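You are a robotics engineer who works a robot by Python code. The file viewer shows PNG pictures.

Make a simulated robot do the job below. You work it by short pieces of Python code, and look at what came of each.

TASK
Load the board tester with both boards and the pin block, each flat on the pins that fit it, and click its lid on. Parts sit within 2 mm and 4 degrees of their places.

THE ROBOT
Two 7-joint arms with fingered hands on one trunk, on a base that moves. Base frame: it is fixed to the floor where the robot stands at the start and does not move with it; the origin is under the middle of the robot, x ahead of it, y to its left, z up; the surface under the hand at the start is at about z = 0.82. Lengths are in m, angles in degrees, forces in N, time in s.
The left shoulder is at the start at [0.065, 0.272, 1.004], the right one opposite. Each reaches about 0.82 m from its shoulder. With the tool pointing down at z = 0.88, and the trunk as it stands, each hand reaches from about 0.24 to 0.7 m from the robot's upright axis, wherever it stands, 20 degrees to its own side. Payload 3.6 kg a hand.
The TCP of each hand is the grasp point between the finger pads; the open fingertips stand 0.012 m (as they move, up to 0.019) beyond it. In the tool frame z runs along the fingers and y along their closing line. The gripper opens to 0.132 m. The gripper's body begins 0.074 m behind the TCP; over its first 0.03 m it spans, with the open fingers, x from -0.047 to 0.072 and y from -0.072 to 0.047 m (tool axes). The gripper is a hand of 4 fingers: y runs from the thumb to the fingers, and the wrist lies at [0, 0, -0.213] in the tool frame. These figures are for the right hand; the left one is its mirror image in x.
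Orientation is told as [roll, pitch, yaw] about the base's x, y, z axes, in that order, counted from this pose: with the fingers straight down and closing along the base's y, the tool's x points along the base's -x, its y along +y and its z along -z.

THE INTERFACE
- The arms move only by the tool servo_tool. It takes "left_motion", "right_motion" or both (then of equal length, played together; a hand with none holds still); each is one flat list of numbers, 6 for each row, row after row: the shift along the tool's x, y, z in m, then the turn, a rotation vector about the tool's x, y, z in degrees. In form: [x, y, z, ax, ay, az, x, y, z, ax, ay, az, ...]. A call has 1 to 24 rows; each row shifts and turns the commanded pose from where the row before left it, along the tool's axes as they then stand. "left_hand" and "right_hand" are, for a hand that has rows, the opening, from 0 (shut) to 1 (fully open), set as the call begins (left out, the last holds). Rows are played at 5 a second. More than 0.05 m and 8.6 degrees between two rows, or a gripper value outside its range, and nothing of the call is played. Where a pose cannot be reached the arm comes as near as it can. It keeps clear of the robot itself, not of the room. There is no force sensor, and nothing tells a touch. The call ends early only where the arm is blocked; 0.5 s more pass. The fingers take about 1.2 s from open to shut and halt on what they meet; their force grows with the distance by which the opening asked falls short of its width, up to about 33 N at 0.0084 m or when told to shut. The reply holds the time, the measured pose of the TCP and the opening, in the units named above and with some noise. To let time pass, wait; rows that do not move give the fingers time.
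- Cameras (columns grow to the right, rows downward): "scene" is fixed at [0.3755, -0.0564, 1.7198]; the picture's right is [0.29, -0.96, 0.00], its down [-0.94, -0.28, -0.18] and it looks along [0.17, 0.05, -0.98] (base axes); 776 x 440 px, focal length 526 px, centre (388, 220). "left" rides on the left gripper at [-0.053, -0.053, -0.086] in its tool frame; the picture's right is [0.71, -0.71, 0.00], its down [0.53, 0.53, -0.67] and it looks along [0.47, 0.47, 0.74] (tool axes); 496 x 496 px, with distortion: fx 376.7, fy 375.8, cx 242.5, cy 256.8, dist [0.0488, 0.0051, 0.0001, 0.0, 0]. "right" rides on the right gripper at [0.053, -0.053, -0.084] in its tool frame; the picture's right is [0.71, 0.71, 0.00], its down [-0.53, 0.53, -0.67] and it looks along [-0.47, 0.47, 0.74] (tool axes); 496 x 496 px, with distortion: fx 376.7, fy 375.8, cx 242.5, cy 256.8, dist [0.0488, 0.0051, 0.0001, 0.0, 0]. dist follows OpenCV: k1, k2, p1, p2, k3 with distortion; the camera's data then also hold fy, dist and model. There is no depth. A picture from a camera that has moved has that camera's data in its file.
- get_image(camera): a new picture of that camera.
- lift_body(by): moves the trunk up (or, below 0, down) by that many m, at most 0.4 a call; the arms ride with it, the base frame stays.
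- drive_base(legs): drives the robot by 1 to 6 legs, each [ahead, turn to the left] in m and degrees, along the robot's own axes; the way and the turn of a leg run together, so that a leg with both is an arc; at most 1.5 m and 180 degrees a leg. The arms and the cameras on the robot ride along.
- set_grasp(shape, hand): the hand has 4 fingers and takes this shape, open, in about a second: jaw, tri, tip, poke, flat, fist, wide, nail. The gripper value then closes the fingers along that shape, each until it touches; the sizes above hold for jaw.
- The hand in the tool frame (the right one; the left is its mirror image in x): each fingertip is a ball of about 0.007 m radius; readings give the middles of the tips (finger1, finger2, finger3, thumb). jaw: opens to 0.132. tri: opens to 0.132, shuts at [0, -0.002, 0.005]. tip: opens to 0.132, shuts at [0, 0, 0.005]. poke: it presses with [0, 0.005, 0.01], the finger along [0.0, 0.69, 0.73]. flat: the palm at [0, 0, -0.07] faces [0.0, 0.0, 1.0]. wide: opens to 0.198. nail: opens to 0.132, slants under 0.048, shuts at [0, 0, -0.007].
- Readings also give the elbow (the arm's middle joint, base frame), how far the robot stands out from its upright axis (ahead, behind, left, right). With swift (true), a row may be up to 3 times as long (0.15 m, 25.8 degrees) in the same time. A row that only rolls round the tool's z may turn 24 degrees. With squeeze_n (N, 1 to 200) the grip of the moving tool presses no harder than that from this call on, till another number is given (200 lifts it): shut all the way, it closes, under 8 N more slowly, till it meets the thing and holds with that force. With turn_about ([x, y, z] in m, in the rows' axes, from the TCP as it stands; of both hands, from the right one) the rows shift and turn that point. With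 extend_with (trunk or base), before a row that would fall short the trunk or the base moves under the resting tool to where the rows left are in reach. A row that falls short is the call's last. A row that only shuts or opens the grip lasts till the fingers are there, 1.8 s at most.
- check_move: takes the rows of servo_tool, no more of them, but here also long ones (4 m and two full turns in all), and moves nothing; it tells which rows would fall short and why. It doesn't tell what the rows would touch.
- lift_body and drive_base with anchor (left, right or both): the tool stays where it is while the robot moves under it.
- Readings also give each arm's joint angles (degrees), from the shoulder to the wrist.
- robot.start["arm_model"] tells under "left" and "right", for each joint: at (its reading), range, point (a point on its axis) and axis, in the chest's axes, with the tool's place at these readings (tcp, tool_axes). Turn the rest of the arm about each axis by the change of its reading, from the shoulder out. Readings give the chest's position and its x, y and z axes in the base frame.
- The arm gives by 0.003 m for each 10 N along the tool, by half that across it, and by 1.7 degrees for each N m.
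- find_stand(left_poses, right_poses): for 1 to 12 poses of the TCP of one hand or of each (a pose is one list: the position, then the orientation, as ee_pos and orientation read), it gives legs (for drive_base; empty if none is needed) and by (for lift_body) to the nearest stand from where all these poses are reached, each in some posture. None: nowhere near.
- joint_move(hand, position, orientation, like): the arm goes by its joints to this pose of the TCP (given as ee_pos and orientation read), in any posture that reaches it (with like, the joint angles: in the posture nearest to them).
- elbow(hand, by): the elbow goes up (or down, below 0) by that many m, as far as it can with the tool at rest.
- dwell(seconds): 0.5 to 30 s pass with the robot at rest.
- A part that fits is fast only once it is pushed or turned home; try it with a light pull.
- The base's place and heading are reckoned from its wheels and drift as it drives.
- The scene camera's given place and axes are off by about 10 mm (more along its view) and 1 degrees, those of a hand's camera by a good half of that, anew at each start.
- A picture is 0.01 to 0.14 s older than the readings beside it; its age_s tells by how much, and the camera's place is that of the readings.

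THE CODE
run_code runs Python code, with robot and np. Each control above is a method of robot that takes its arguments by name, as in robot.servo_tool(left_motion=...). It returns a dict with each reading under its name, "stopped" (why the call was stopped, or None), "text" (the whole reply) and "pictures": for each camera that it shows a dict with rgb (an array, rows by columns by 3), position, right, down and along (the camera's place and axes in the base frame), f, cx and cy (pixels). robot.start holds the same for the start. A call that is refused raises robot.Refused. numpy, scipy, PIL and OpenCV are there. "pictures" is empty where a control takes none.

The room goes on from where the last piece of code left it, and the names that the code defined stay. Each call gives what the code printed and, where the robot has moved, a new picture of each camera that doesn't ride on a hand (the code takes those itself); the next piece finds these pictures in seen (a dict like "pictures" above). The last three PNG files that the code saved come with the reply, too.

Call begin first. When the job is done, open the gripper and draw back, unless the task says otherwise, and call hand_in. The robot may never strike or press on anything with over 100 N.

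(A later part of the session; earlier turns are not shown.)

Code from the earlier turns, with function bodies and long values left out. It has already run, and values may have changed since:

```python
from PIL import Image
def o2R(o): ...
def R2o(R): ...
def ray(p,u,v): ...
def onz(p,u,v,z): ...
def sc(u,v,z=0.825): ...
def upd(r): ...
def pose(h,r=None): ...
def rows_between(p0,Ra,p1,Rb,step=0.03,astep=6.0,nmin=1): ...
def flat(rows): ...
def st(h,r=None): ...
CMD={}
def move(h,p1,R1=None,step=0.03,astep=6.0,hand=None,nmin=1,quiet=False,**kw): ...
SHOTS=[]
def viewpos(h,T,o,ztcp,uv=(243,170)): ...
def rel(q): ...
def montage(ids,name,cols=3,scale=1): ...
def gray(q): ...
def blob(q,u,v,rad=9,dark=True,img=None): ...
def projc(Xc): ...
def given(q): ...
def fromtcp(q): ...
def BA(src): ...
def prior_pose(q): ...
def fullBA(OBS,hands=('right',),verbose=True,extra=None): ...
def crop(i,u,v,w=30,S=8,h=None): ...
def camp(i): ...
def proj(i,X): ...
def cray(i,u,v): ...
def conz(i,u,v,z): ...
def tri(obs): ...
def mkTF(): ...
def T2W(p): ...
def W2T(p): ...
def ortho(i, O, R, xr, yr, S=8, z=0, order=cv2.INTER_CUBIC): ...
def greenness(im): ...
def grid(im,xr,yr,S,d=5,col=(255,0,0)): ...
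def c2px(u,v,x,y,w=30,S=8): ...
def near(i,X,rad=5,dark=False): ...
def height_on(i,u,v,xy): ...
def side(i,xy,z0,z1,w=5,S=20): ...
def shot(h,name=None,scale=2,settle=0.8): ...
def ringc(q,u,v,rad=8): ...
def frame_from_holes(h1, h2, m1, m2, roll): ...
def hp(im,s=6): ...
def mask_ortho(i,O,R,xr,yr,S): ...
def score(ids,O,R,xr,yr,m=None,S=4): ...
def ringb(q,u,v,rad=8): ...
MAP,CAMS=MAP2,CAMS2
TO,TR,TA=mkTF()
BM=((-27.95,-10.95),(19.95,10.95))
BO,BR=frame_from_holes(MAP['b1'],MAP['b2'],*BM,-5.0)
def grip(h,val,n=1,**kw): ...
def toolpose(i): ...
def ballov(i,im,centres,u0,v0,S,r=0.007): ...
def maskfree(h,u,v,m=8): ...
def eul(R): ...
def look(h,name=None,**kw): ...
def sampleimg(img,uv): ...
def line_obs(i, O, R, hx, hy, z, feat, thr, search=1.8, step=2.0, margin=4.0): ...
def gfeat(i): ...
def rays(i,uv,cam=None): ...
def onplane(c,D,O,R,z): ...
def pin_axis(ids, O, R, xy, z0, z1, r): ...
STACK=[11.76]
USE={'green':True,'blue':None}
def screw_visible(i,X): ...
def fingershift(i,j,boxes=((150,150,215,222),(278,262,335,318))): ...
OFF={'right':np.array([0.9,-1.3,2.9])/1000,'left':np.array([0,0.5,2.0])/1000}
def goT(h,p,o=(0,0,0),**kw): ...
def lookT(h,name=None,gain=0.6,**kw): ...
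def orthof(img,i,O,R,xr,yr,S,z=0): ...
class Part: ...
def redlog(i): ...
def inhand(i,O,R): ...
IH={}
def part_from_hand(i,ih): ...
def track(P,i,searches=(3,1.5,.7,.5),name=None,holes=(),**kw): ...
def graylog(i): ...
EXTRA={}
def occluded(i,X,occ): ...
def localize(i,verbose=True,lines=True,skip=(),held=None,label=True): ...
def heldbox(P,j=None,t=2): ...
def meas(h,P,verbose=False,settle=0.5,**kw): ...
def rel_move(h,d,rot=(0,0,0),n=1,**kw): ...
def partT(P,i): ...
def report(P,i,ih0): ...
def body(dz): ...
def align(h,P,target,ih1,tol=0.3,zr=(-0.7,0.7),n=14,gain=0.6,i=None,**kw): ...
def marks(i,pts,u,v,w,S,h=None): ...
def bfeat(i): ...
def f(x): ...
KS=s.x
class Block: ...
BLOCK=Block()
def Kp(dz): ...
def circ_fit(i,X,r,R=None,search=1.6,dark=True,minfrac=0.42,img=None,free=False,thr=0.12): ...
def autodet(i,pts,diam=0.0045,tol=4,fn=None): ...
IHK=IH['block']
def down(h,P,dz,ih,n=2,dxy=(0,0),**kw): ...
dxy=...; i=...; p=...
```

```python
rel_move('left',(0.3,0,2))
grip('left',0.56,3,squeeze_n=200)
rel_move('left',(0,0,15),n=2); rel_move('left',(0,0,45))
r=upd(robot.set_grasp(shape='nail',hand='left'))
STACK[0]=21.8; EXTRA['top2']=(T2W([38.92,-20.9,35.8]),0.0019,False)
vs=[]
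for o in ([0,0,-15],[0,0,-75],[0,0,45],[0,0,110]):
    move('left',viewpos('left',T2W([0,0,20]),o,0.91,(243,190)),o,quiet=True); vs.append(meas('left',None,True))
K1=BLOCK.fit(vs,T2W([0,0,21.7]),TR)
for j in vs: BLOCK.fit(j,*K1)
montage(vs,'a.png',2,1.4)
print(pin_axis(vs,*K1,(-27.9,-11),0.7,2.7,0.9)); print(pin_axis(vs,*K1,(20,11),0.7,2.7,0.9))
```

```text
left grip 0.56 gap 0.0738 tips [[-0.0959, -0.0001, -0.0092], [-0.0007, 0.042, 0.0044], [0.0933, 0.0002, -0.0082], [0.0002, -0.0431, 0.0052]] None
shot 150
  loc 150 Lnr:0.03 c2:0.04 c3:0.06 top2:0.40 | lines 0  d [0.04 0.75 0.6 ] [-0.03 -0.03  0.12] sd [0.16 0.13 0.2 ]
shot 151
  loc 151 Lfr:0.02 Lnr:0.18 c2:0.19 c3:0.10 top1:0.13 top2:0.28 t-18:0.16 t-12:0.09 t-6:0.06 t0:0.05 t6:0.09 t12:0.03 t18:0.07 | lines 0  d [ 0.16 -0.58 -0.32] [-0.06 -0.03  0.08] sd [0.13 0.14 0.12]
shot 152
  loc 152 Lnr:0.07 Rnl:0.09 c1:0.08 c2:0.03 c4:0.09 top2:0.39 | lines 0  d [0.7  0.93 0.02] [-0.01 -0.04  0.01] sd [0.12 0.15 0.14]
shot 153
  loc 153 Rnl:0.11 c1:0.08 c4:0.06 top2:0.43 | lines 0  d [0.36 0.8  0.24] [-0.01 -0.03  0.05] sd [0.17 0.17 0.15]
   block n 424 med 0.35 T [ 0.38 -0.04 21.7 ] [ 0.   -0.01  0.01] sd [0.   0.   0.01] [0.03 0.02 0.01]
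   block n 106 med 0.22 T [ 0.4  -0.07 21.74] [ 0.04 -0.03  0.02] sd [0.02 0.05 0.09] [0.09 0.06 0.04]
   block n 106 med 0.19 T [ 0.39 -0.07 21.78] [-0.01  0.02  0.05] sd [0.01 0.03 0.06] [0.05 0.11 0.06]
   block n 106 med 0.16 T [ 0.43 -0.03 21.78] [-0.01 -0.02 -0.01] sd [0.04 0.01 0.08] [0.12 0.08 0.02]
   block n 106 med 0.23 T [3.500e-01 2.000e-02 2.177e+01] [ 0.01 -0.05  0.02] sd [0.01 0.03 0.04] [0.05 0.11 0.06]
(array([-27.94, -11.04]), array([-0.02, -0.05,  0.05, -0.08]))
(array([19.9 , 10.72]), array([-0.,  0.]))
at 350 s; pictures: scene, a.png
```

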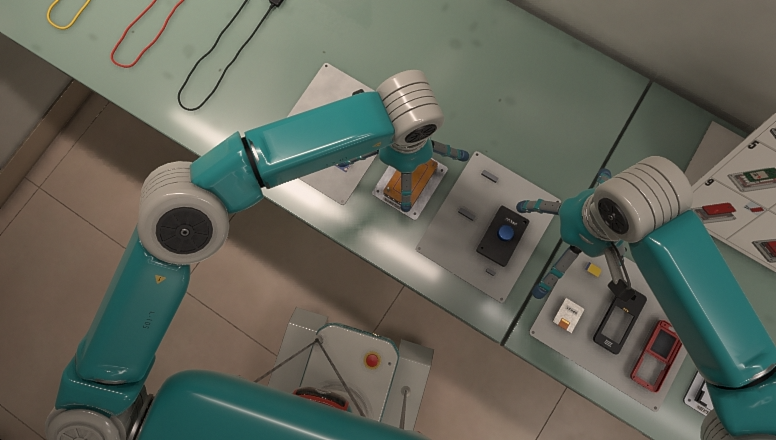

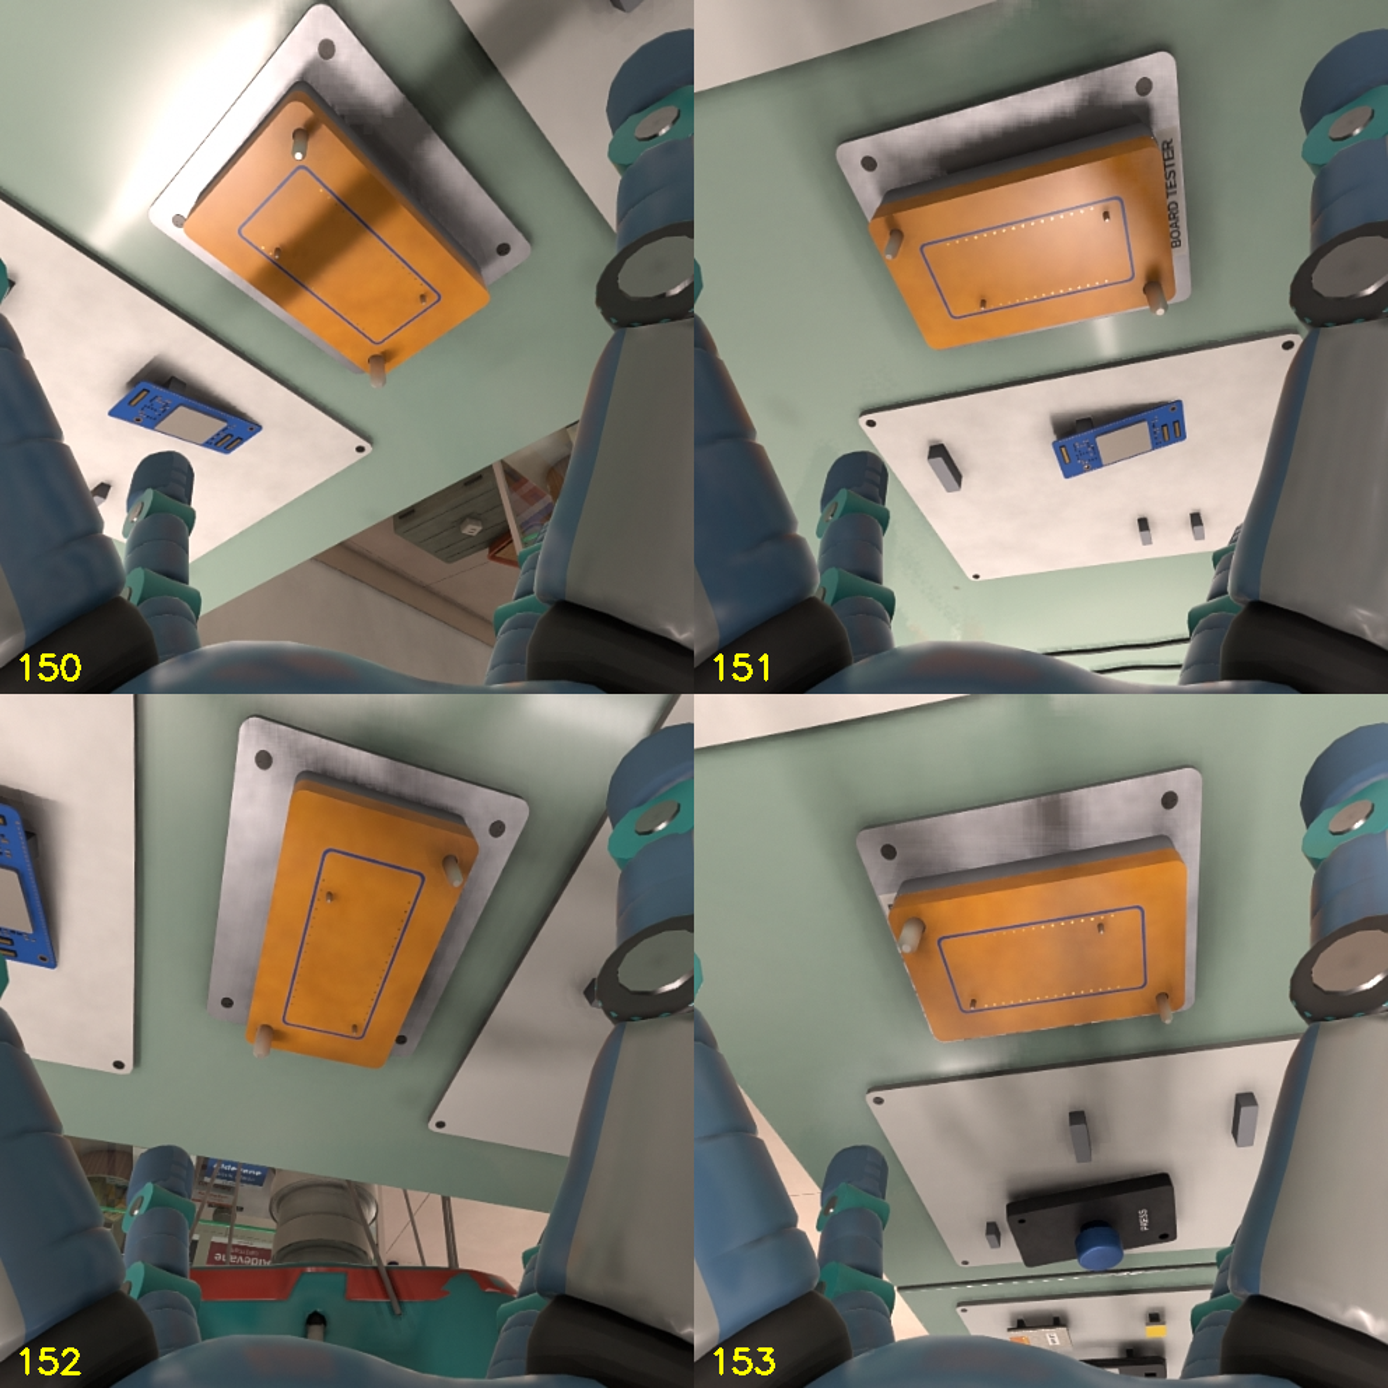

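```python
K1=(T2W([0.38,-0.04,21.72]),TR.copy()); USE['blue']=(K1[0],K1[1],KS[0],KS[1],0)
vb=[]
for o,z,uv in [([0,0,120],0.89,(243,150)),([0,0,45],0.885,(243,160)),([0,0,-75],0.885,(243,160)),([0,0,-15],0.885,(243,170))]:
    if o[2]==120: move('left',viewpos('left',BO,o,0.91,uv),o,quiet=True)
    move('left',viewpos('left',BO,o,z,uv),o,quiet=True); vb.append(meas('left',None,True))
def rfeat(i):
    im=SHOTS[i]['rgb'].astype(float); return np.log(im[...,0]+15)
for nm,m in zip(('b1','b2'),BM):
    X=BO+BR@np.r_[m,0]/1000; ob=[]
    for j in vb+[25,26,27,30,44,68]:
        o=circ_fit(j,X,2.1,BR,search=0.7,dark=False,img=rfeat(j),free=True,minfrac=0.6)
        if o: ob.append((j,*o[0])); print(j,round(o[1],2),round(o[2],2),o[3].round(2),end='; ')
    X,e=tri(ob); print('\n',nm,W2T(X).round(2),W2T(MAP[nm]).round(2),e)
montage(vb,'a.png',2,1.4)
```

```text
shot 154
  loc 154 Lnr:0.70 Rnl:0.22 c1:0.05 c4:0.12 top1:0.26 | lines 67 0.029 d [ 0.73 -0.14  0.55] [ 0.07 -0.02  0.06] sd [0.18 0.15 0.21]
shot 155
  loc 155 Lnr:0.09 c4:0.08 | lines 0  d [0.78 0.26 0.32] [0.03 0.   0.02] sd [0.25 0.23 0.26]
shot 156
no marks
shot 157
  loc 157 Lnl:0.04 Lnr:0.03 | lines 0  d [ 0.05 -0.15 -0.41] [ 0.01 -0.02  0.04] sd [0.24 0.17 0.23]
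154 2.02 1.0 [ 0.11 -0.14]; 155 2.12 1.0 [0.07 0.02]; 156 1.99 1.0 [0.06 0.33]; 157 2.06 0.98 [-0.05  0.07]; 25 2.02 1.0 [-0.02  0.08]; 26 2.06 0.98 [-0.07  0.06]; 27 2.05 1.0 [-0.05  0.04]; 30 2.06 1.0 [-0.11  0.05]; 44 2.08 0.98 [0.17 0.35]; 68 2.07 1.0 [ 0.06 -0.08]; 
 b1 [-42.5  107.19   1.73] [-42.57 107.1    1.56] [array([-0.16, -0.3 ]), array([-0.14,  0.14]), array([-0.08, -0.42]), array([-0.17,  0.06]), array([-0.17,  0.24]), array([-0.19,  0.06]), array([-0.08, -0.01]), array([ 0.22, -0.01]), array([-0.23,  0.49]), array([-0.06, -0.05])]
154 2.0 1.0 [ 0.13 -0.  ]; 155 1.99 1.0 [0.29 0.09]; 156 2.02 1.0 [0.01 0.2 ]; 157 2.0 1.0 [0.05 0.05]; 25 2.03 1.0 [-0.01  0.  ]; 26 2.02 1.0 [-0.01  0.03]; 27 2.01 1.0 [0.03 0.02]; 30 2.02 1.0 [-0.1  -0.06]; 44 2.08 1.0 [0.32 0.4 ]; 68 2.05 1.0 [ 0.1  -0.05]; 
 b2 [  4.46 128.98  11.29] [  4.38 128.9   11.23] [array([-0.1 , -0.15]), array([-0.1 ,  0.55]), array([-0.27, -0.14]), array([-0.11,  0.05]), array([-0.17,  0.24]), array([-0.23,  0.  ]), array([-0.13, -0.06]), array([ 0.25, -0.39]), array([-0.64,  0.58]), array([-0.02, -0.14])]
at 364 s; pictures: scene, a.png
```

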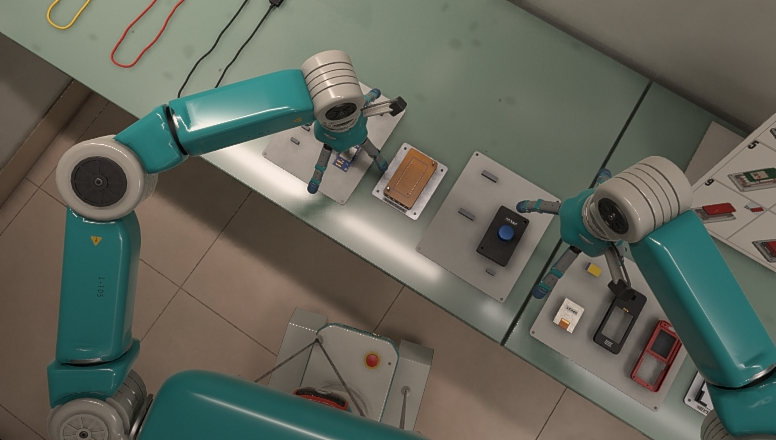

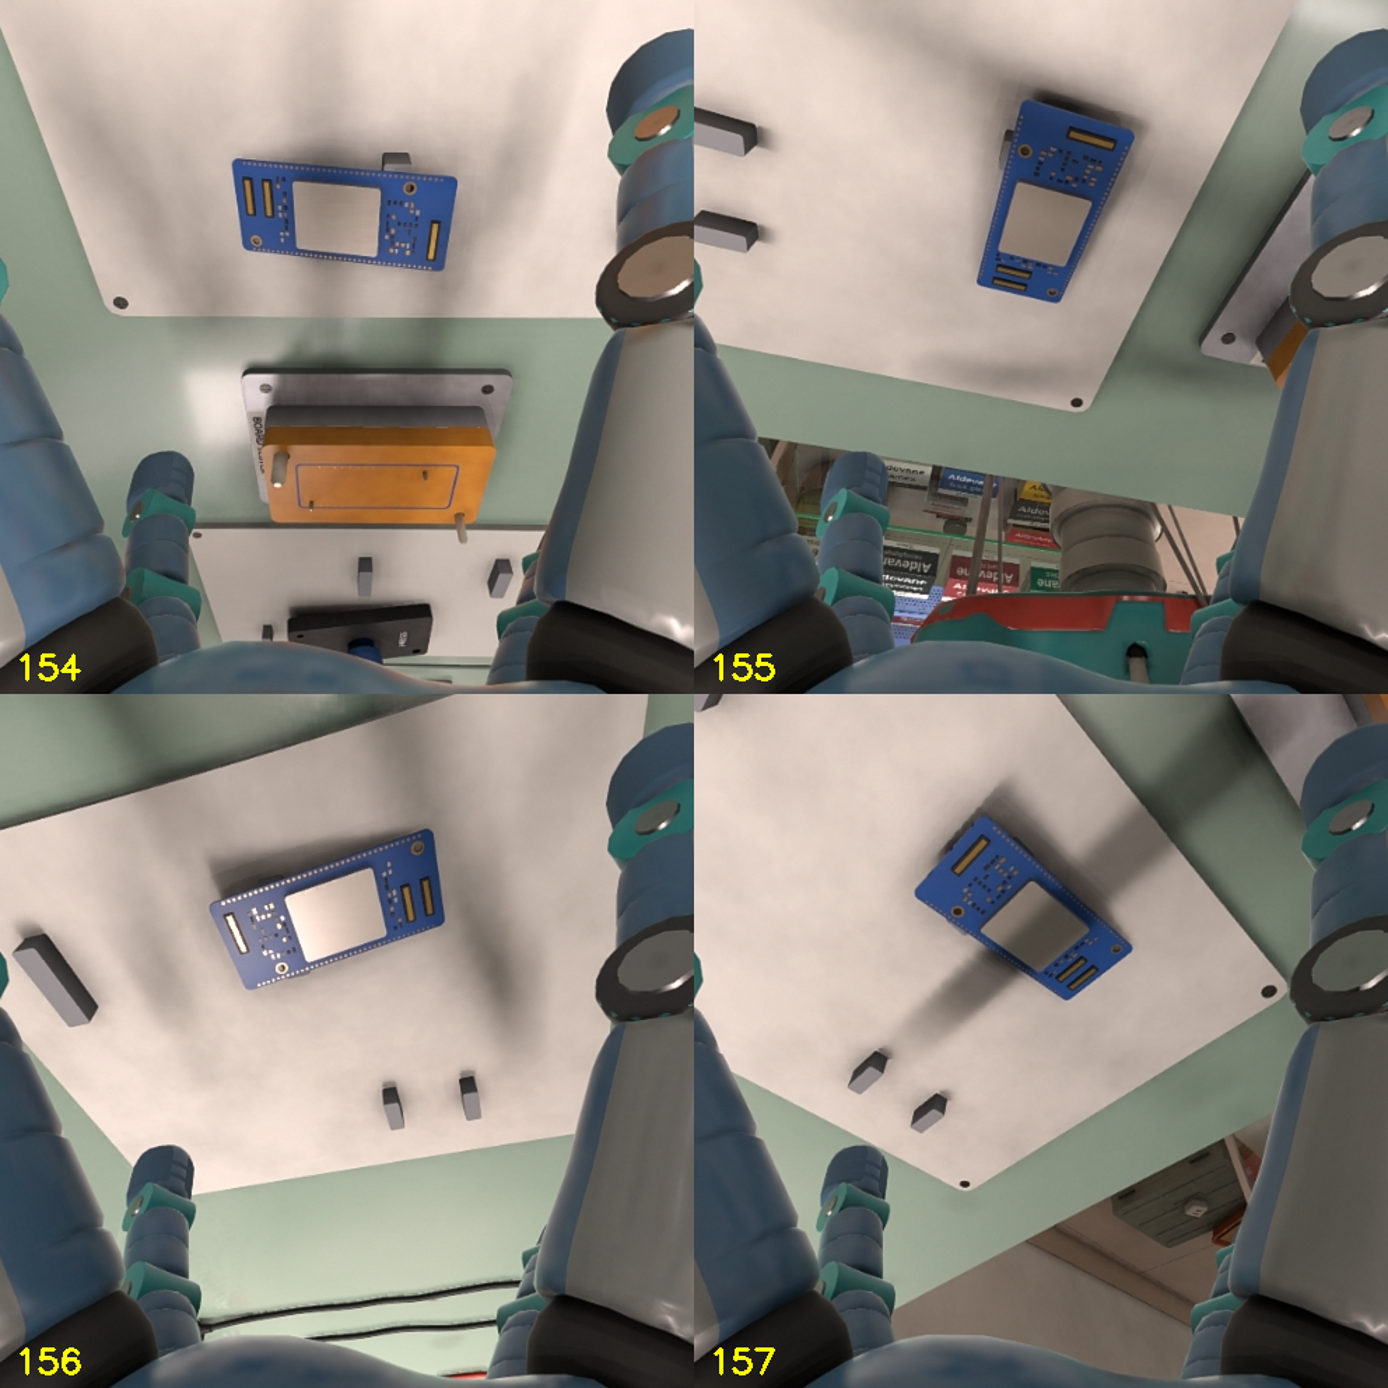

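```python
BM=((-27.93,-10.97),(19.93,10.97))
b1=T2W([-42.53,107.15,1.66]); b2=T2W([4.42,128.94,11.26])
bid=[25,26,27,30,155,157,154]
X,Y=mask_ortho(0,0,0,(-32,32),(-15,15),6); m=(abs(Y)>13)
rs=np.arange(-7,-3,.25); s_=[score(bid,*frame_from_holes(b1,b2,*BM,r),(-32,32),(-15,15),m,6) for r in rs]; r0=rs[np.argmax(s_)]; print(r0,np.round(s_,3))
BO,BR=frame_from_holes(b1,b2,*BM,r0); print(W2T(BO),eul(TR.T@BR))
bp=[(x,sg*13.95,2.4,0.85) for sg in(1,-1) for x in np.arange(-28,28.1,4.6667)]
class Board(Part):
    def match(s,i,O,R,search,thr=0.75):
        out=Part.match(s,i,O,R,min(search,0.75),thr) if search<1.6 else []
        for x,y,r in s.rings:
            o=circ_fit(i,O+R@np.array([x,y,0])/1000,r,R,search=min(search,1.5),dark=False,img=s.feat(i),minfrac=0.55)
            if o: out.append((np.array([x,y]),o[0],np.eye(2)*30,1.0))
        if search>=1.6 or s.coarse: out+=Part.match(s.c,i,O,R,search,0.7)
        return out
BLUE=Board('blue',33,15,bp,rfeat); BLUE.rings=[(*BM[0],2.04),(*BM[1],2.03)]; BLUE.coarse=False
BLUE.c=Part('bluec',33,15,[(-28,-11,2.8,2.8),(20,11,2.8,2.8),(-28.5,7,2.5,5),(-23,1,2.5,4),(-18.5,0,2,4),(-18.5,-7.5,2,3),(18,5,4.5,2.5),(18,-2,4.5,3),(19,-8,4.5,2.5),(28,-8,2.5,5)],rfeat)
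BLUE.learn([25,26,27,30,155,157],BO,BR); BLUE.c.T=BLUE.T
BH=[(*BM[0],2.04),(*BM[1],2.04)]
for j in bid+[156,136]: BLUE.fit(j,BO,BR,(0.7,0.5,0.4))
xr,yr=(-38,38),(-20,20)
Image.fromarray(grid(np.mean([ortho(i,BO,BR,xr,yr,18) for i in bid],0).astype(np.uint8),xr,yr,18)).save('a.png')
xr,yr=(-60,40),(90,146)
Image.fromarray(np.vstack([grid(ortho(j,TO,TR,xr,yr,12,8),xr,yr,12) for j in (154,151)])).save('b.png')
```

```text
-4.75 [0.378 0.398 0.421 0.445 0.468 0.489 0.507 0.519 0.526 0.528 0.525 0.517
 0.504 0.489 0.471 0.453]
[-15.13559239 118.03269619   7.25880701] [  0.1157906  -11.51951886  -0.17986237]
   blue n 28 med 0.46 T [-15.18 118.09   7.18] [ -0.52 -11.37  -0.1 ] sd [0.02 0.04 0.08] [0.09 0.09 0.03]
   blue n 28 med 0.53 T [-15.31 118.15   6.81] [ -0.17 -11.3   -0.05] sd [0.03 0.04 0.1 ] [0.08 0.07 0.03]
   blue n 28 med 0.62 T [-15.24 118.     7.05] [  0.17 -11.38  -0.15] sd [0.05 0.01 0.1 ] [0.08 0.06 0.03]
   blue n 28 med 0.54 T [-15.37 117.81   6.78] [  0.38 -11.34  -0.32] sd [0.04 0.05 0.11] [0.09 0.07 0.03]
   blue n 28 med 0.45 T [-15.02 118.08   7.1 ] [  0.15 -11.31  -0.24] sd [0.04 0.01 0.08] [0.07 0.06 0.02]
   blue n 28 med 0.64 T [-15.25 118.2    6.83] [ -0.13 -11.32  -0.05] sd [0.02 0.04 0.09] [0.08 0.07 0.03]
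   blue n 28 med 0.65 T [-15.04 117.94   7.23] [  0.44 -11.36  -0.14] sd [0.01 0.05 0.1 ] [0.1  0.09 0.04]
   blue n 28 med 0.48 T [-15.1  118.41   6.94] [ -0.59 -11.31  -0.18] sd [0.02 0.03 0.07] [0.1  0.1  0.04]
   blue n 22 med 0.35 T [-15.71 118.02   7.05] [ 1.000e-02 -1.107e+01 -1.300e-01] sd [0.09 0.01 0.24] [0.1  0.15 0.03]
at 364 s; pictures: a.png, b.png
```

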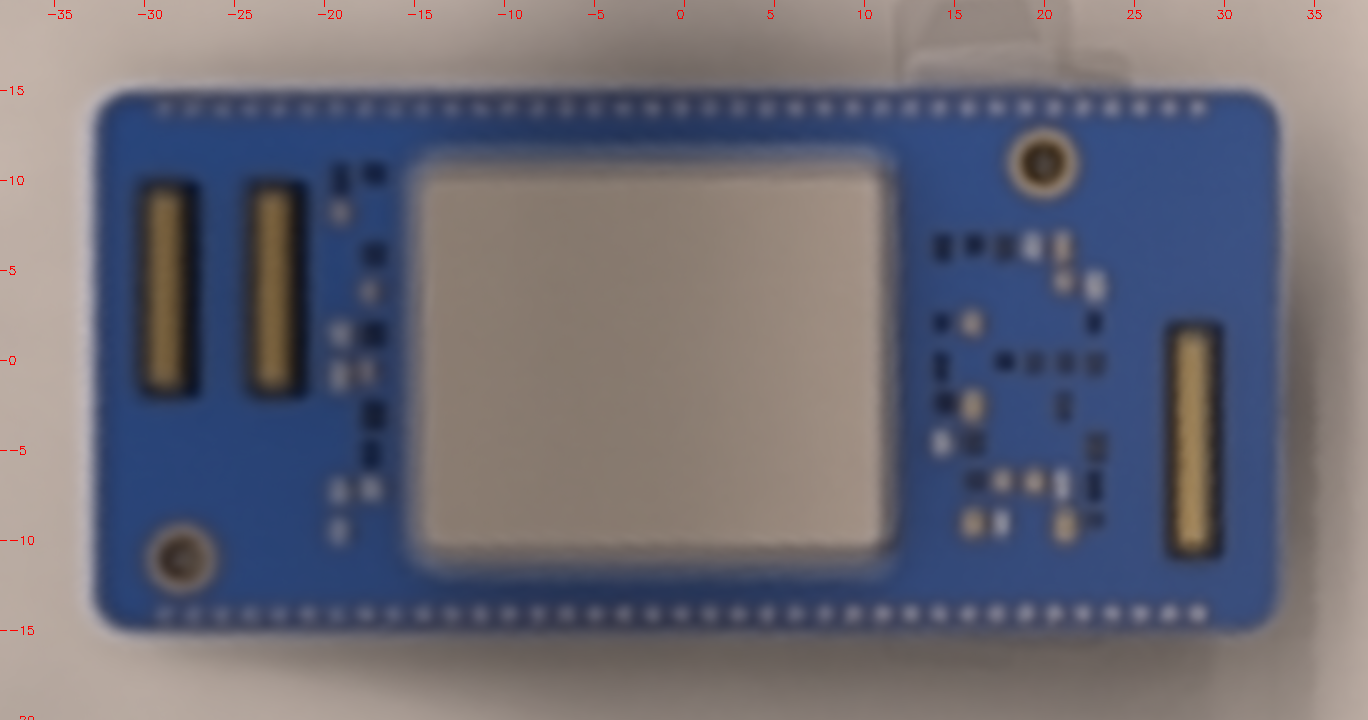

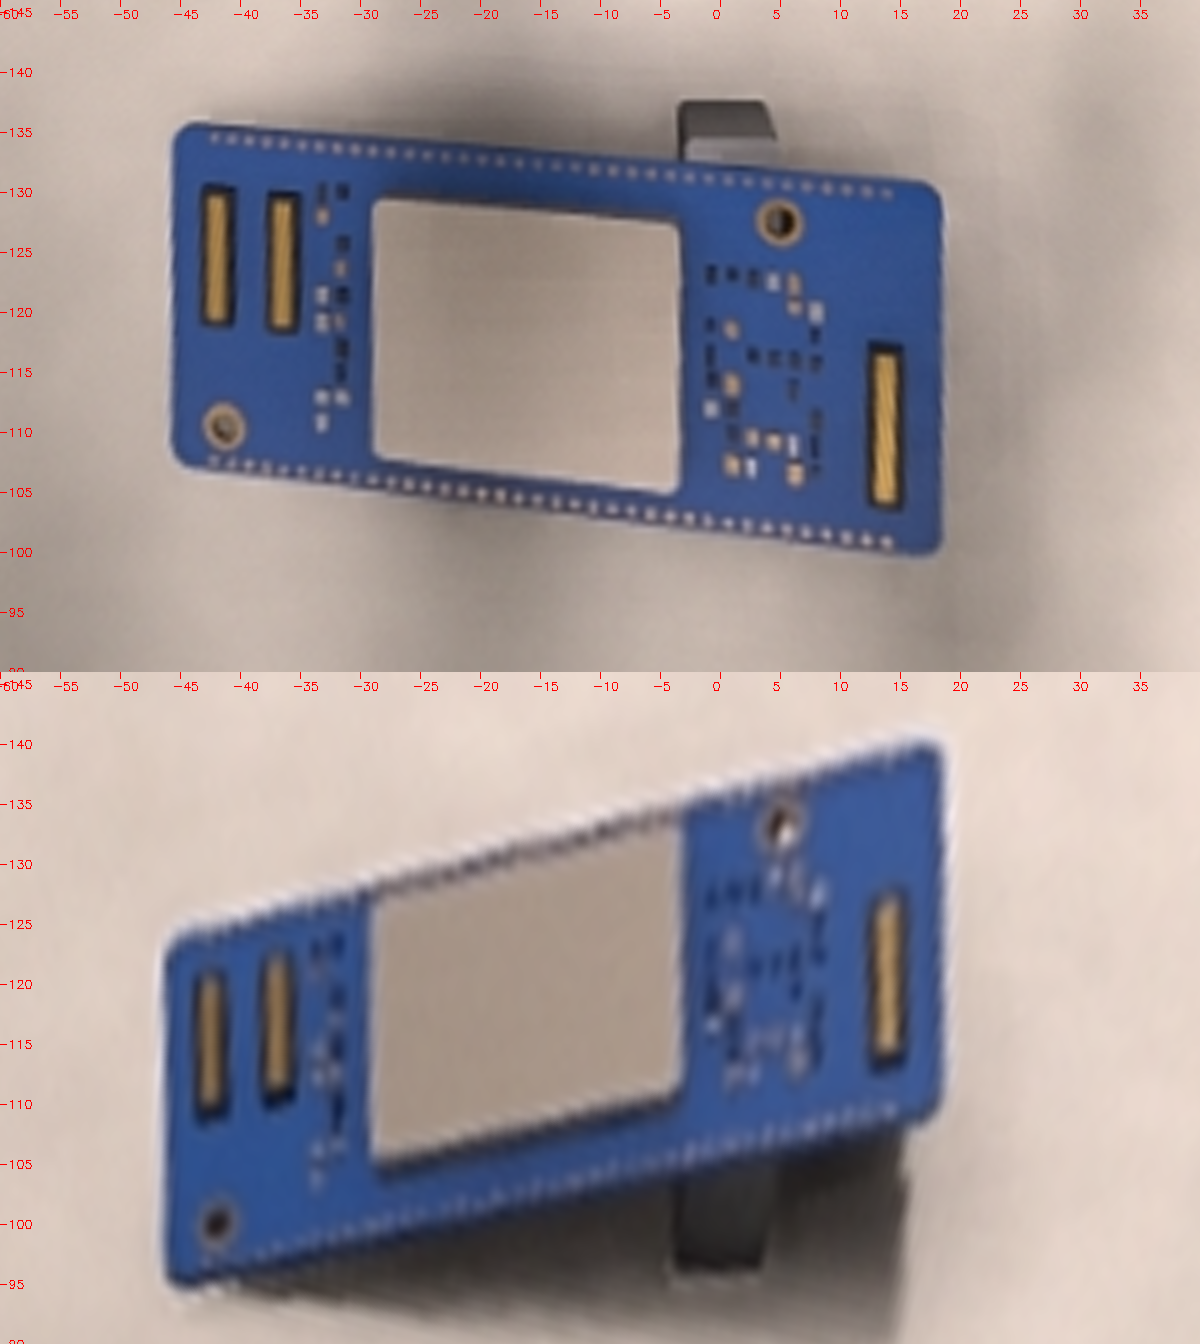

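```python
OFF['left']=np.mean([toolpose(j)[0]-SHOTS[j]['cmd'][0] for j in (154,155,156,157)],0); print(OFF['left'])
grip('left',0.31,4)
gx=-28.0
goT('left',[gx,118.1,40],(0,0,0)); i=lookT('left',label=False); r=BLUE.fit(i,BO,BR,(1.5,.7,.4))
goT('left',[gx,118.1,14],(0,0,0),step=0.008); i=lookT('left','a.png',label=False); r=BLUE.fit(i,BO,BR,(1.5,.7,.4)); print(inhand(i,*r)[0]); print(SHOTS[i]['tips'])
```

```text
[-0.00032991  0.00200351  0.0004972 ]
left grip 0.31 gap 0.0398 tips [[-0.0959, -0.0001, -0.0092], [0.0003, 0.0274, -0.0068], [0.0959, 0.0001, -0.0103], [-0.0003, -0.027, -0.006]] None
shot 158
  loc 158 Lnl:0.04 c4:0.02 | lines 0  d [0.92 0.29 0.19] [ 0.05 -0.01  0.03] sd [0.19 0.18 0.21]
  tool in T [-28.63 118.8   41.42] [0.06 0.31 0.08] | minus cmd [-0.76  2.85  1.92] tips [  0.3  27.4  -6.8  -0.3 -27.   -6. ]
   blue n 27 med 0.5 T [-15.18 118.     6.76] [ -0.07 -11.29  -0.12] sd [0.02 0.04 0.08] [0.08 0.06 0.03]
shot 159
  loc 159 Lnl:0.01 | lines 0  d [0.15 0.36 0.69] [ 0.03  0.   -0.01] sd [0.3  0.59 0.38]
  tool in T [-28.33 117.26  14.13] [0.02 0.29 0.04] | minus cmd [-1.12  1.79  1.47] tips [  0.3  27.4  -6.8  -0.3 -27.   -6. ]
   blue n 26 med 0.41 T [-15.2  117.72   7.12] [ -0.14 -11.35  -0.14] sd [0.02 0.04 0.06] [0.06 0.05 0.03]
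[13.16865181  0.44012221 -6.93609041]
[[-0.0956, -0.0001, -0.0095], [0.0003, 0.0274, -0.0068], [0.0967, -0.0002, -0.0096], [-0.0003, -0.027, -0.006]]
at 370 s; pictures: scene, a.png
```

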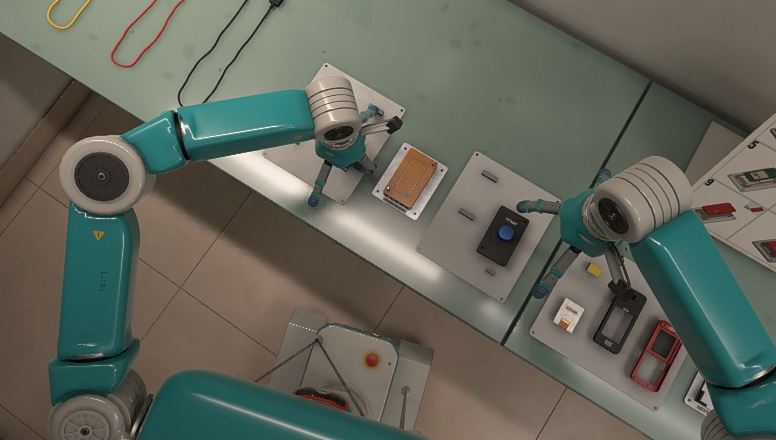

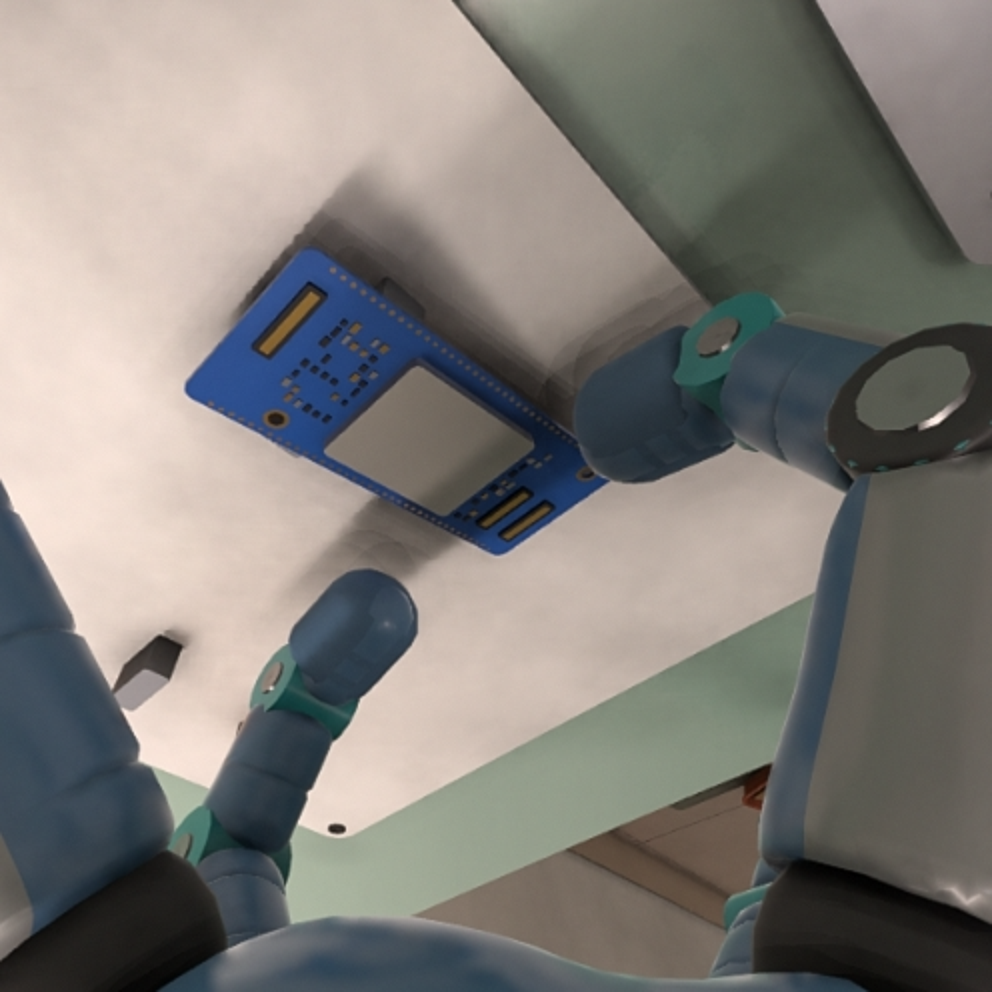

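```python
goT('left',[gx,118.1,1.2],(0,-0.3,0),step=0.004); i=lookT('left',label=False,gain=0); r=BLUE.fit(i,BO,BR,(2.5,1.5,.7,.4)); a,b=inhand(i,*r); print(a,eul(b))
ztop=a[2]-a[0]*np.tan(np.radians(11.4)); print('board top over TCP at the grip',ztop)
IH['blue']=(a,b)
if 2.5<ztop<4.8 and abs(a[1])<1.5:
    grip('left',0.0,1,squeeze_n=5); i=lookT('left','a.png',label=False,gain=0); r=track(BLUE,i,(4,2.5,1.5,.7,.4),name='b.png',holes=BH)
```

```text
shot 160
  loc 160 Lnl:0.02 | lines 0  d [ 0.37 -0.2  -1.04] [-0.03 -0.01 -0.01] sd [0.3  0.58 0.37]
  tool in T [-2.8300e+01  1.1761e+02 -6.0000e-02] [ 0.22 -0.28  0.15] | minus cmd [-1.33  1.68  0.16] tips [  0.3  27.4  -6.8   0.2 -27.8  -6.5]
   blue n 22 med 0.51 T [-15.61 118.83   6.63] [ -0.11 -11.34  -0.09] sd [0.02 0.04 0.05] [0.07 0.05 0.04]
[12.73096646  1.21055441  6.62939506] [ -0.34118267 -11.06438984  -0.19362602]
board top over TCP at the grip 4.062381933723399
left grip 0.0 gap 0.0274 tips [[-0.0915, -0.0003, -0.0063], [0.0, 0.0187, -0.0082], [0.0889, 0.0002, -0.0041], [0.0006, -0.0198, -0.0078]] None
shot 161
  loc 161 Lnl:0.00 | lines 0  d [-0.11 -0.01  0.06] [0. 0. 0.] sd [0.29 0.54 0.32]
  tool in T [-27.75 116.18   1.86] [ 0.22 -0.31  0.06] | minus cmd [-1.16  0.16  2.09] tips [  0.4  18.4  -7.3   0.6 -19.6  -7.1]
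   blue n 18 med 0.42 T [-14.75 115.6    7.34] [ -0.16 -11.27   0.07] sd [0.02 0.04 0.06] [0.06 0.05 0.03]
   in hand [13.02 -0.57  5.41] [ -0.39 -10.97   0.05] gap 0.0256
at 375 s; pictures: scene, a.png, b.png
```

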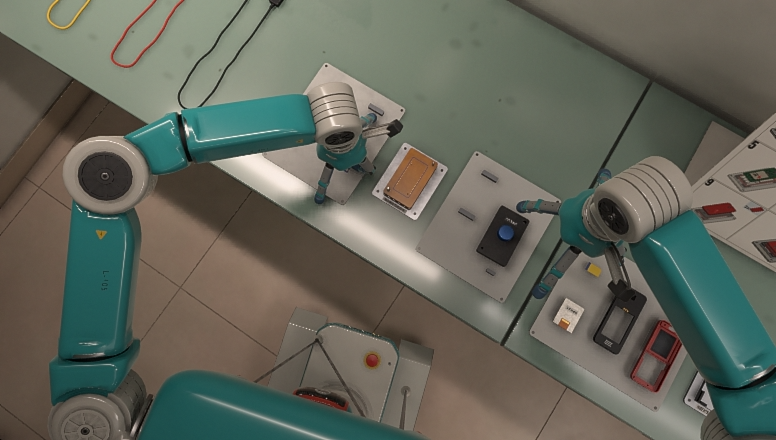

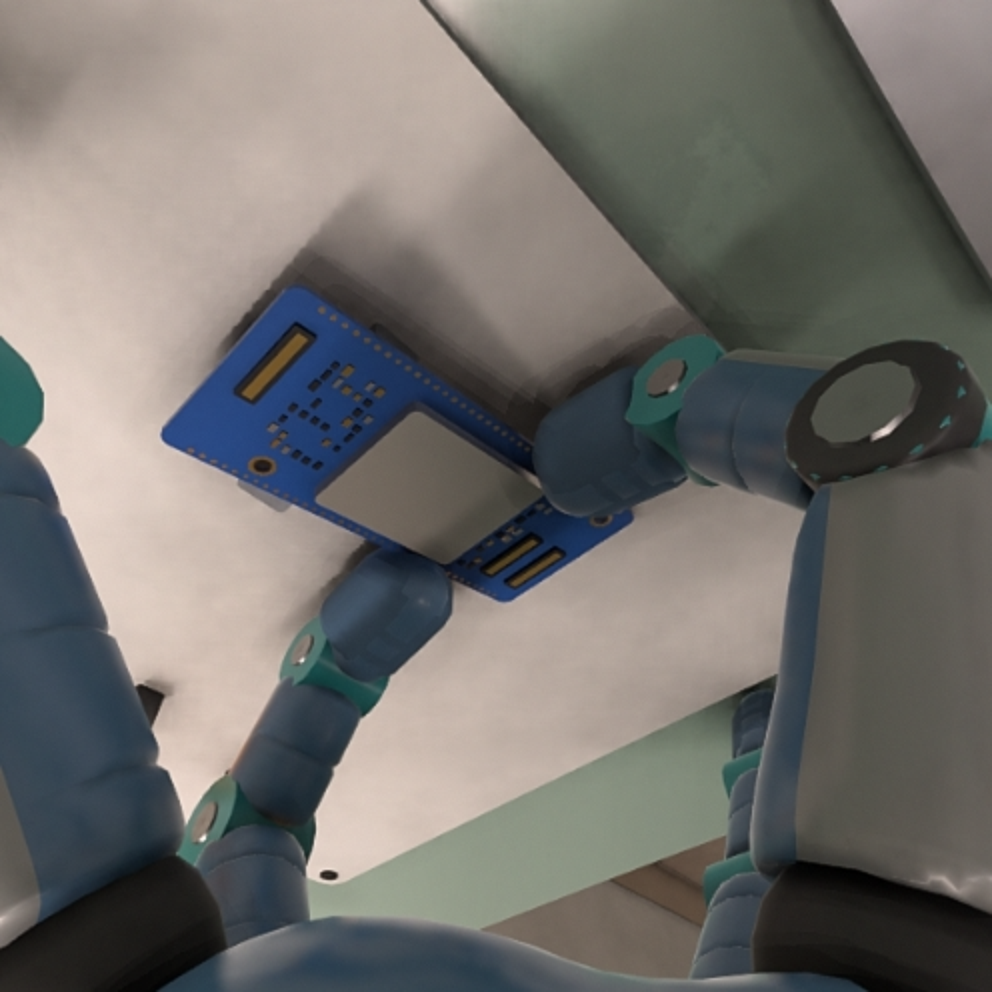

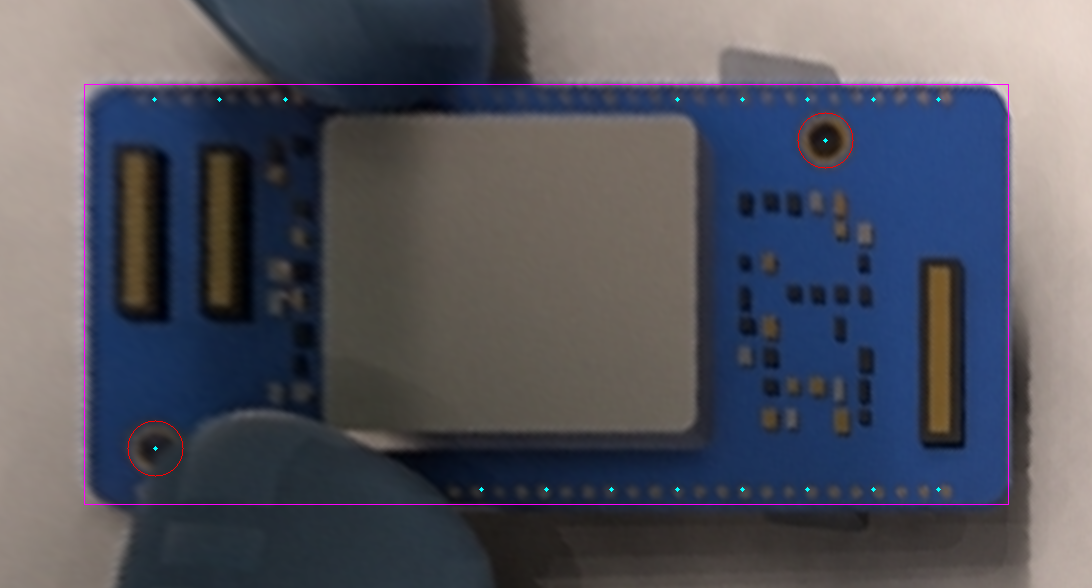

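```python
rel_move('left',(0,0,11),n=3); i=lookT('left','a.png',label=False,gain=0)
IH['blue']=(np.array([13.6,0,2.3]),np.eye(3)); r=track(BLUE,i,(4,2.5,1.5,.7,.4),name='b.png',holes=BH)
```

```text
shot 162
  loc 162 Lnl:0.01 | lines 0  d [0.51 0.24 0.16] [ 0.01 -0.01 -0.02] sd [0.3  0.55 0.34]
  tool in T [-28.51 117.53  11.16] [ 0.3  -0.07  0.09] | minus cmd [-1.55  1.66  0.39] tips [ -0.3  16.9  -8.6   0.3 -18.   -7.7]
   blue n 20 med 0.28 T [-14.95 116.24  13.51] [ 0.58  0.1  -0.24] sd [0.01 0.04 0.06] [0.08 0.07 0.04]
   in hand [13.56 -1.29  2.34] [ 0.29  0.17 -0.34] gap 0.024
at 377 s; pictures: scene, a.png, b.png
```

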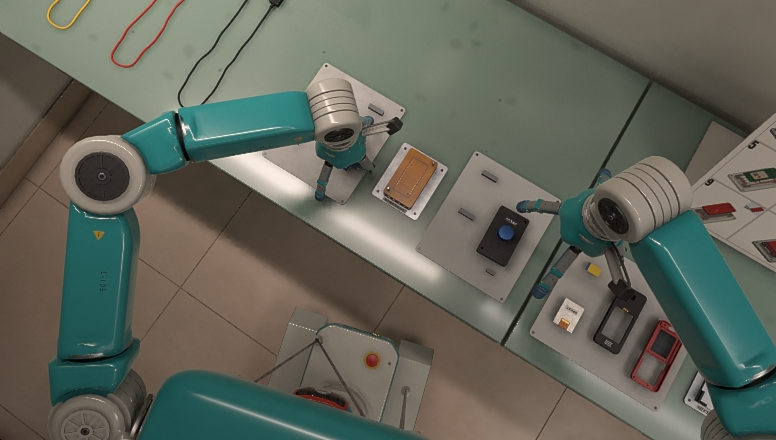

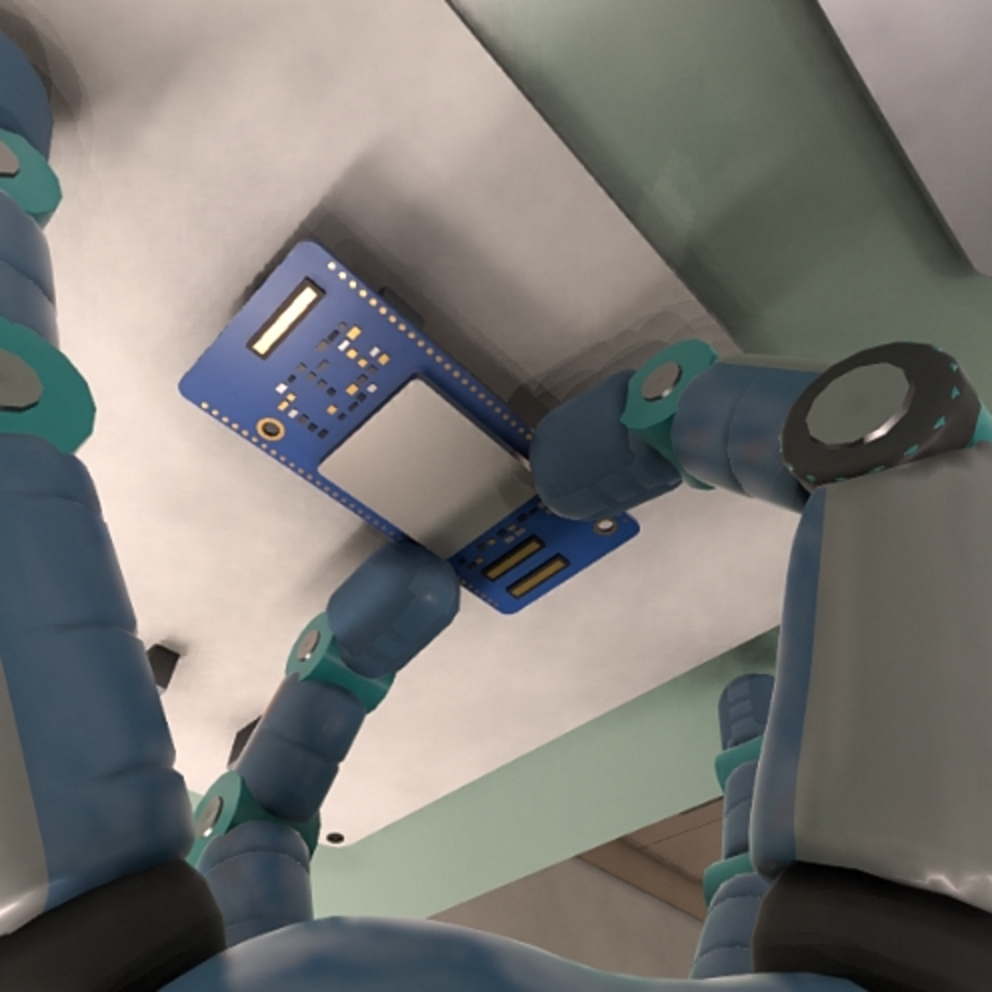

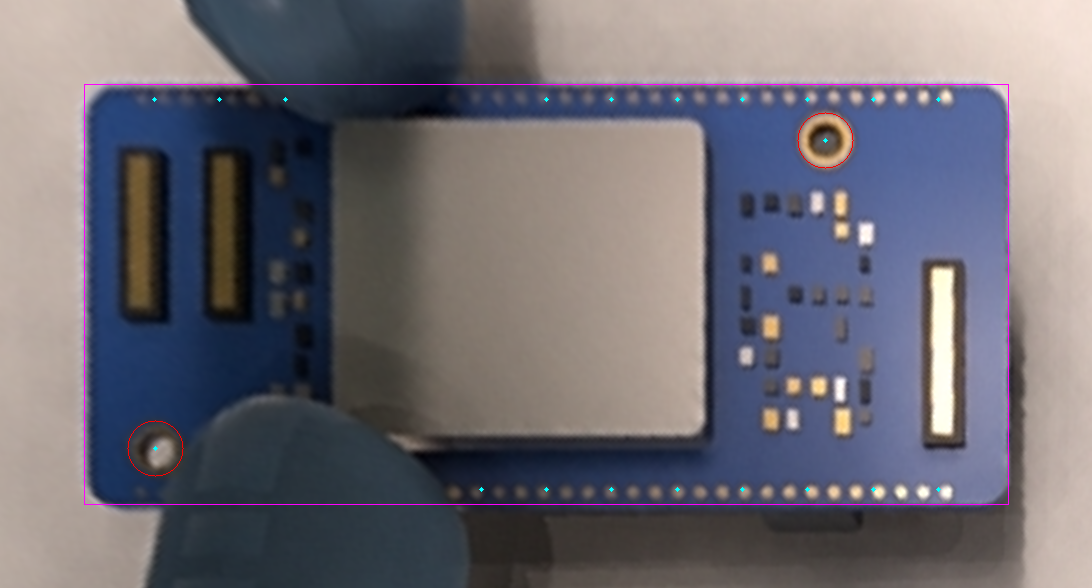

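```python
OFF['left']=np.array([-1.1,1.8,0.8])/1000
rel_move('left',(0,0,48),step=0.008); i=meas('left',BLUE,label=False); r=track(BLUE,i,(2.5,1.5,.7,.4))
goT('left',[-13.2,1.2,58],(0,0,0.2),step=0.015); i=meas('left',BLUE,True,label=False); r=track(BLUE,i,(2.5,1.5,.7,.4))
a=IH['blue'][0]
goT('left',[0.38-a[0],-0.04-a[1],33],(0,0,0.2),step=0.008); i=meas('left',BLUE,True,label=False); r=track(BLUE,i,(2.5,1.5,.7,.4))
Image.fromarray(SHOTS[i]['rgb']).resize((992,992),Image.BICUBIC).save('a.png')
goT('right',[-30,-230,130],(0,0,40)); goT('right',[-30,-175,70],(0,0,40)); st('right')
qr=shot('right','b.png'); ql=shot('left')
```

```text
shot 163
   blue n 19 med 0.38 T [-14.62 115.75  61.15] [ 0.48  0.07 -0.2 ] sd [0.01 0.05 0.07] [0.09 0.07 0.04]
   in hand [13.56 -1.27  2.31] [ 0.27  0.19 -0.34] gap 0.024
shot 164
  loc 164 Lnr:0.03 c3:0.11 top2:0.17 | lines 45 0.009 d [-0.57 -0.05 -0.4 ] [-0.01 -0.02  0.04] sd [0.13 0.09 0.15]
   blue n 18 med 0.29 T [ 0.84 -0.93 61.05] [ 0.35  0.22 -0.13] sd [0.02 0.06 0.08] [0.1  0.08 0.04]
   in hand [13.6  -1.36  2.4 ] [ 0.22  0.24 -0.3 ] gap 0.024
shot 165
  loc 165 Lnr:0.04 top2:0.25 | lines 23 0.011 d [ 0.05 -0.    0.25] [-0.03  0.    0.12] sd [0.11 0.08 0.26]
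   blue n 19 med 0.31 T [-0.17 -0.76 35.07] [ 0.32  0.53 -0.17] sd [0.01 0.04 0.06] [0.08 0.06 0.04]
   in hand [13.61 -1.35  2.41] [ 0.33  0.14 -0.34] gap 0.0239
right t 385.9 pos [0.5427, -0.1861, 0.8931] ori [-0.1, 0.3, 24.7] gap 0.1317 J [117.2, 61.5, -90.2, 103.3, 114.5, -84.9, -51.8] stopped None
shot 166
shot 167
at 387 s; pictures: scene, a.png, b.png
```

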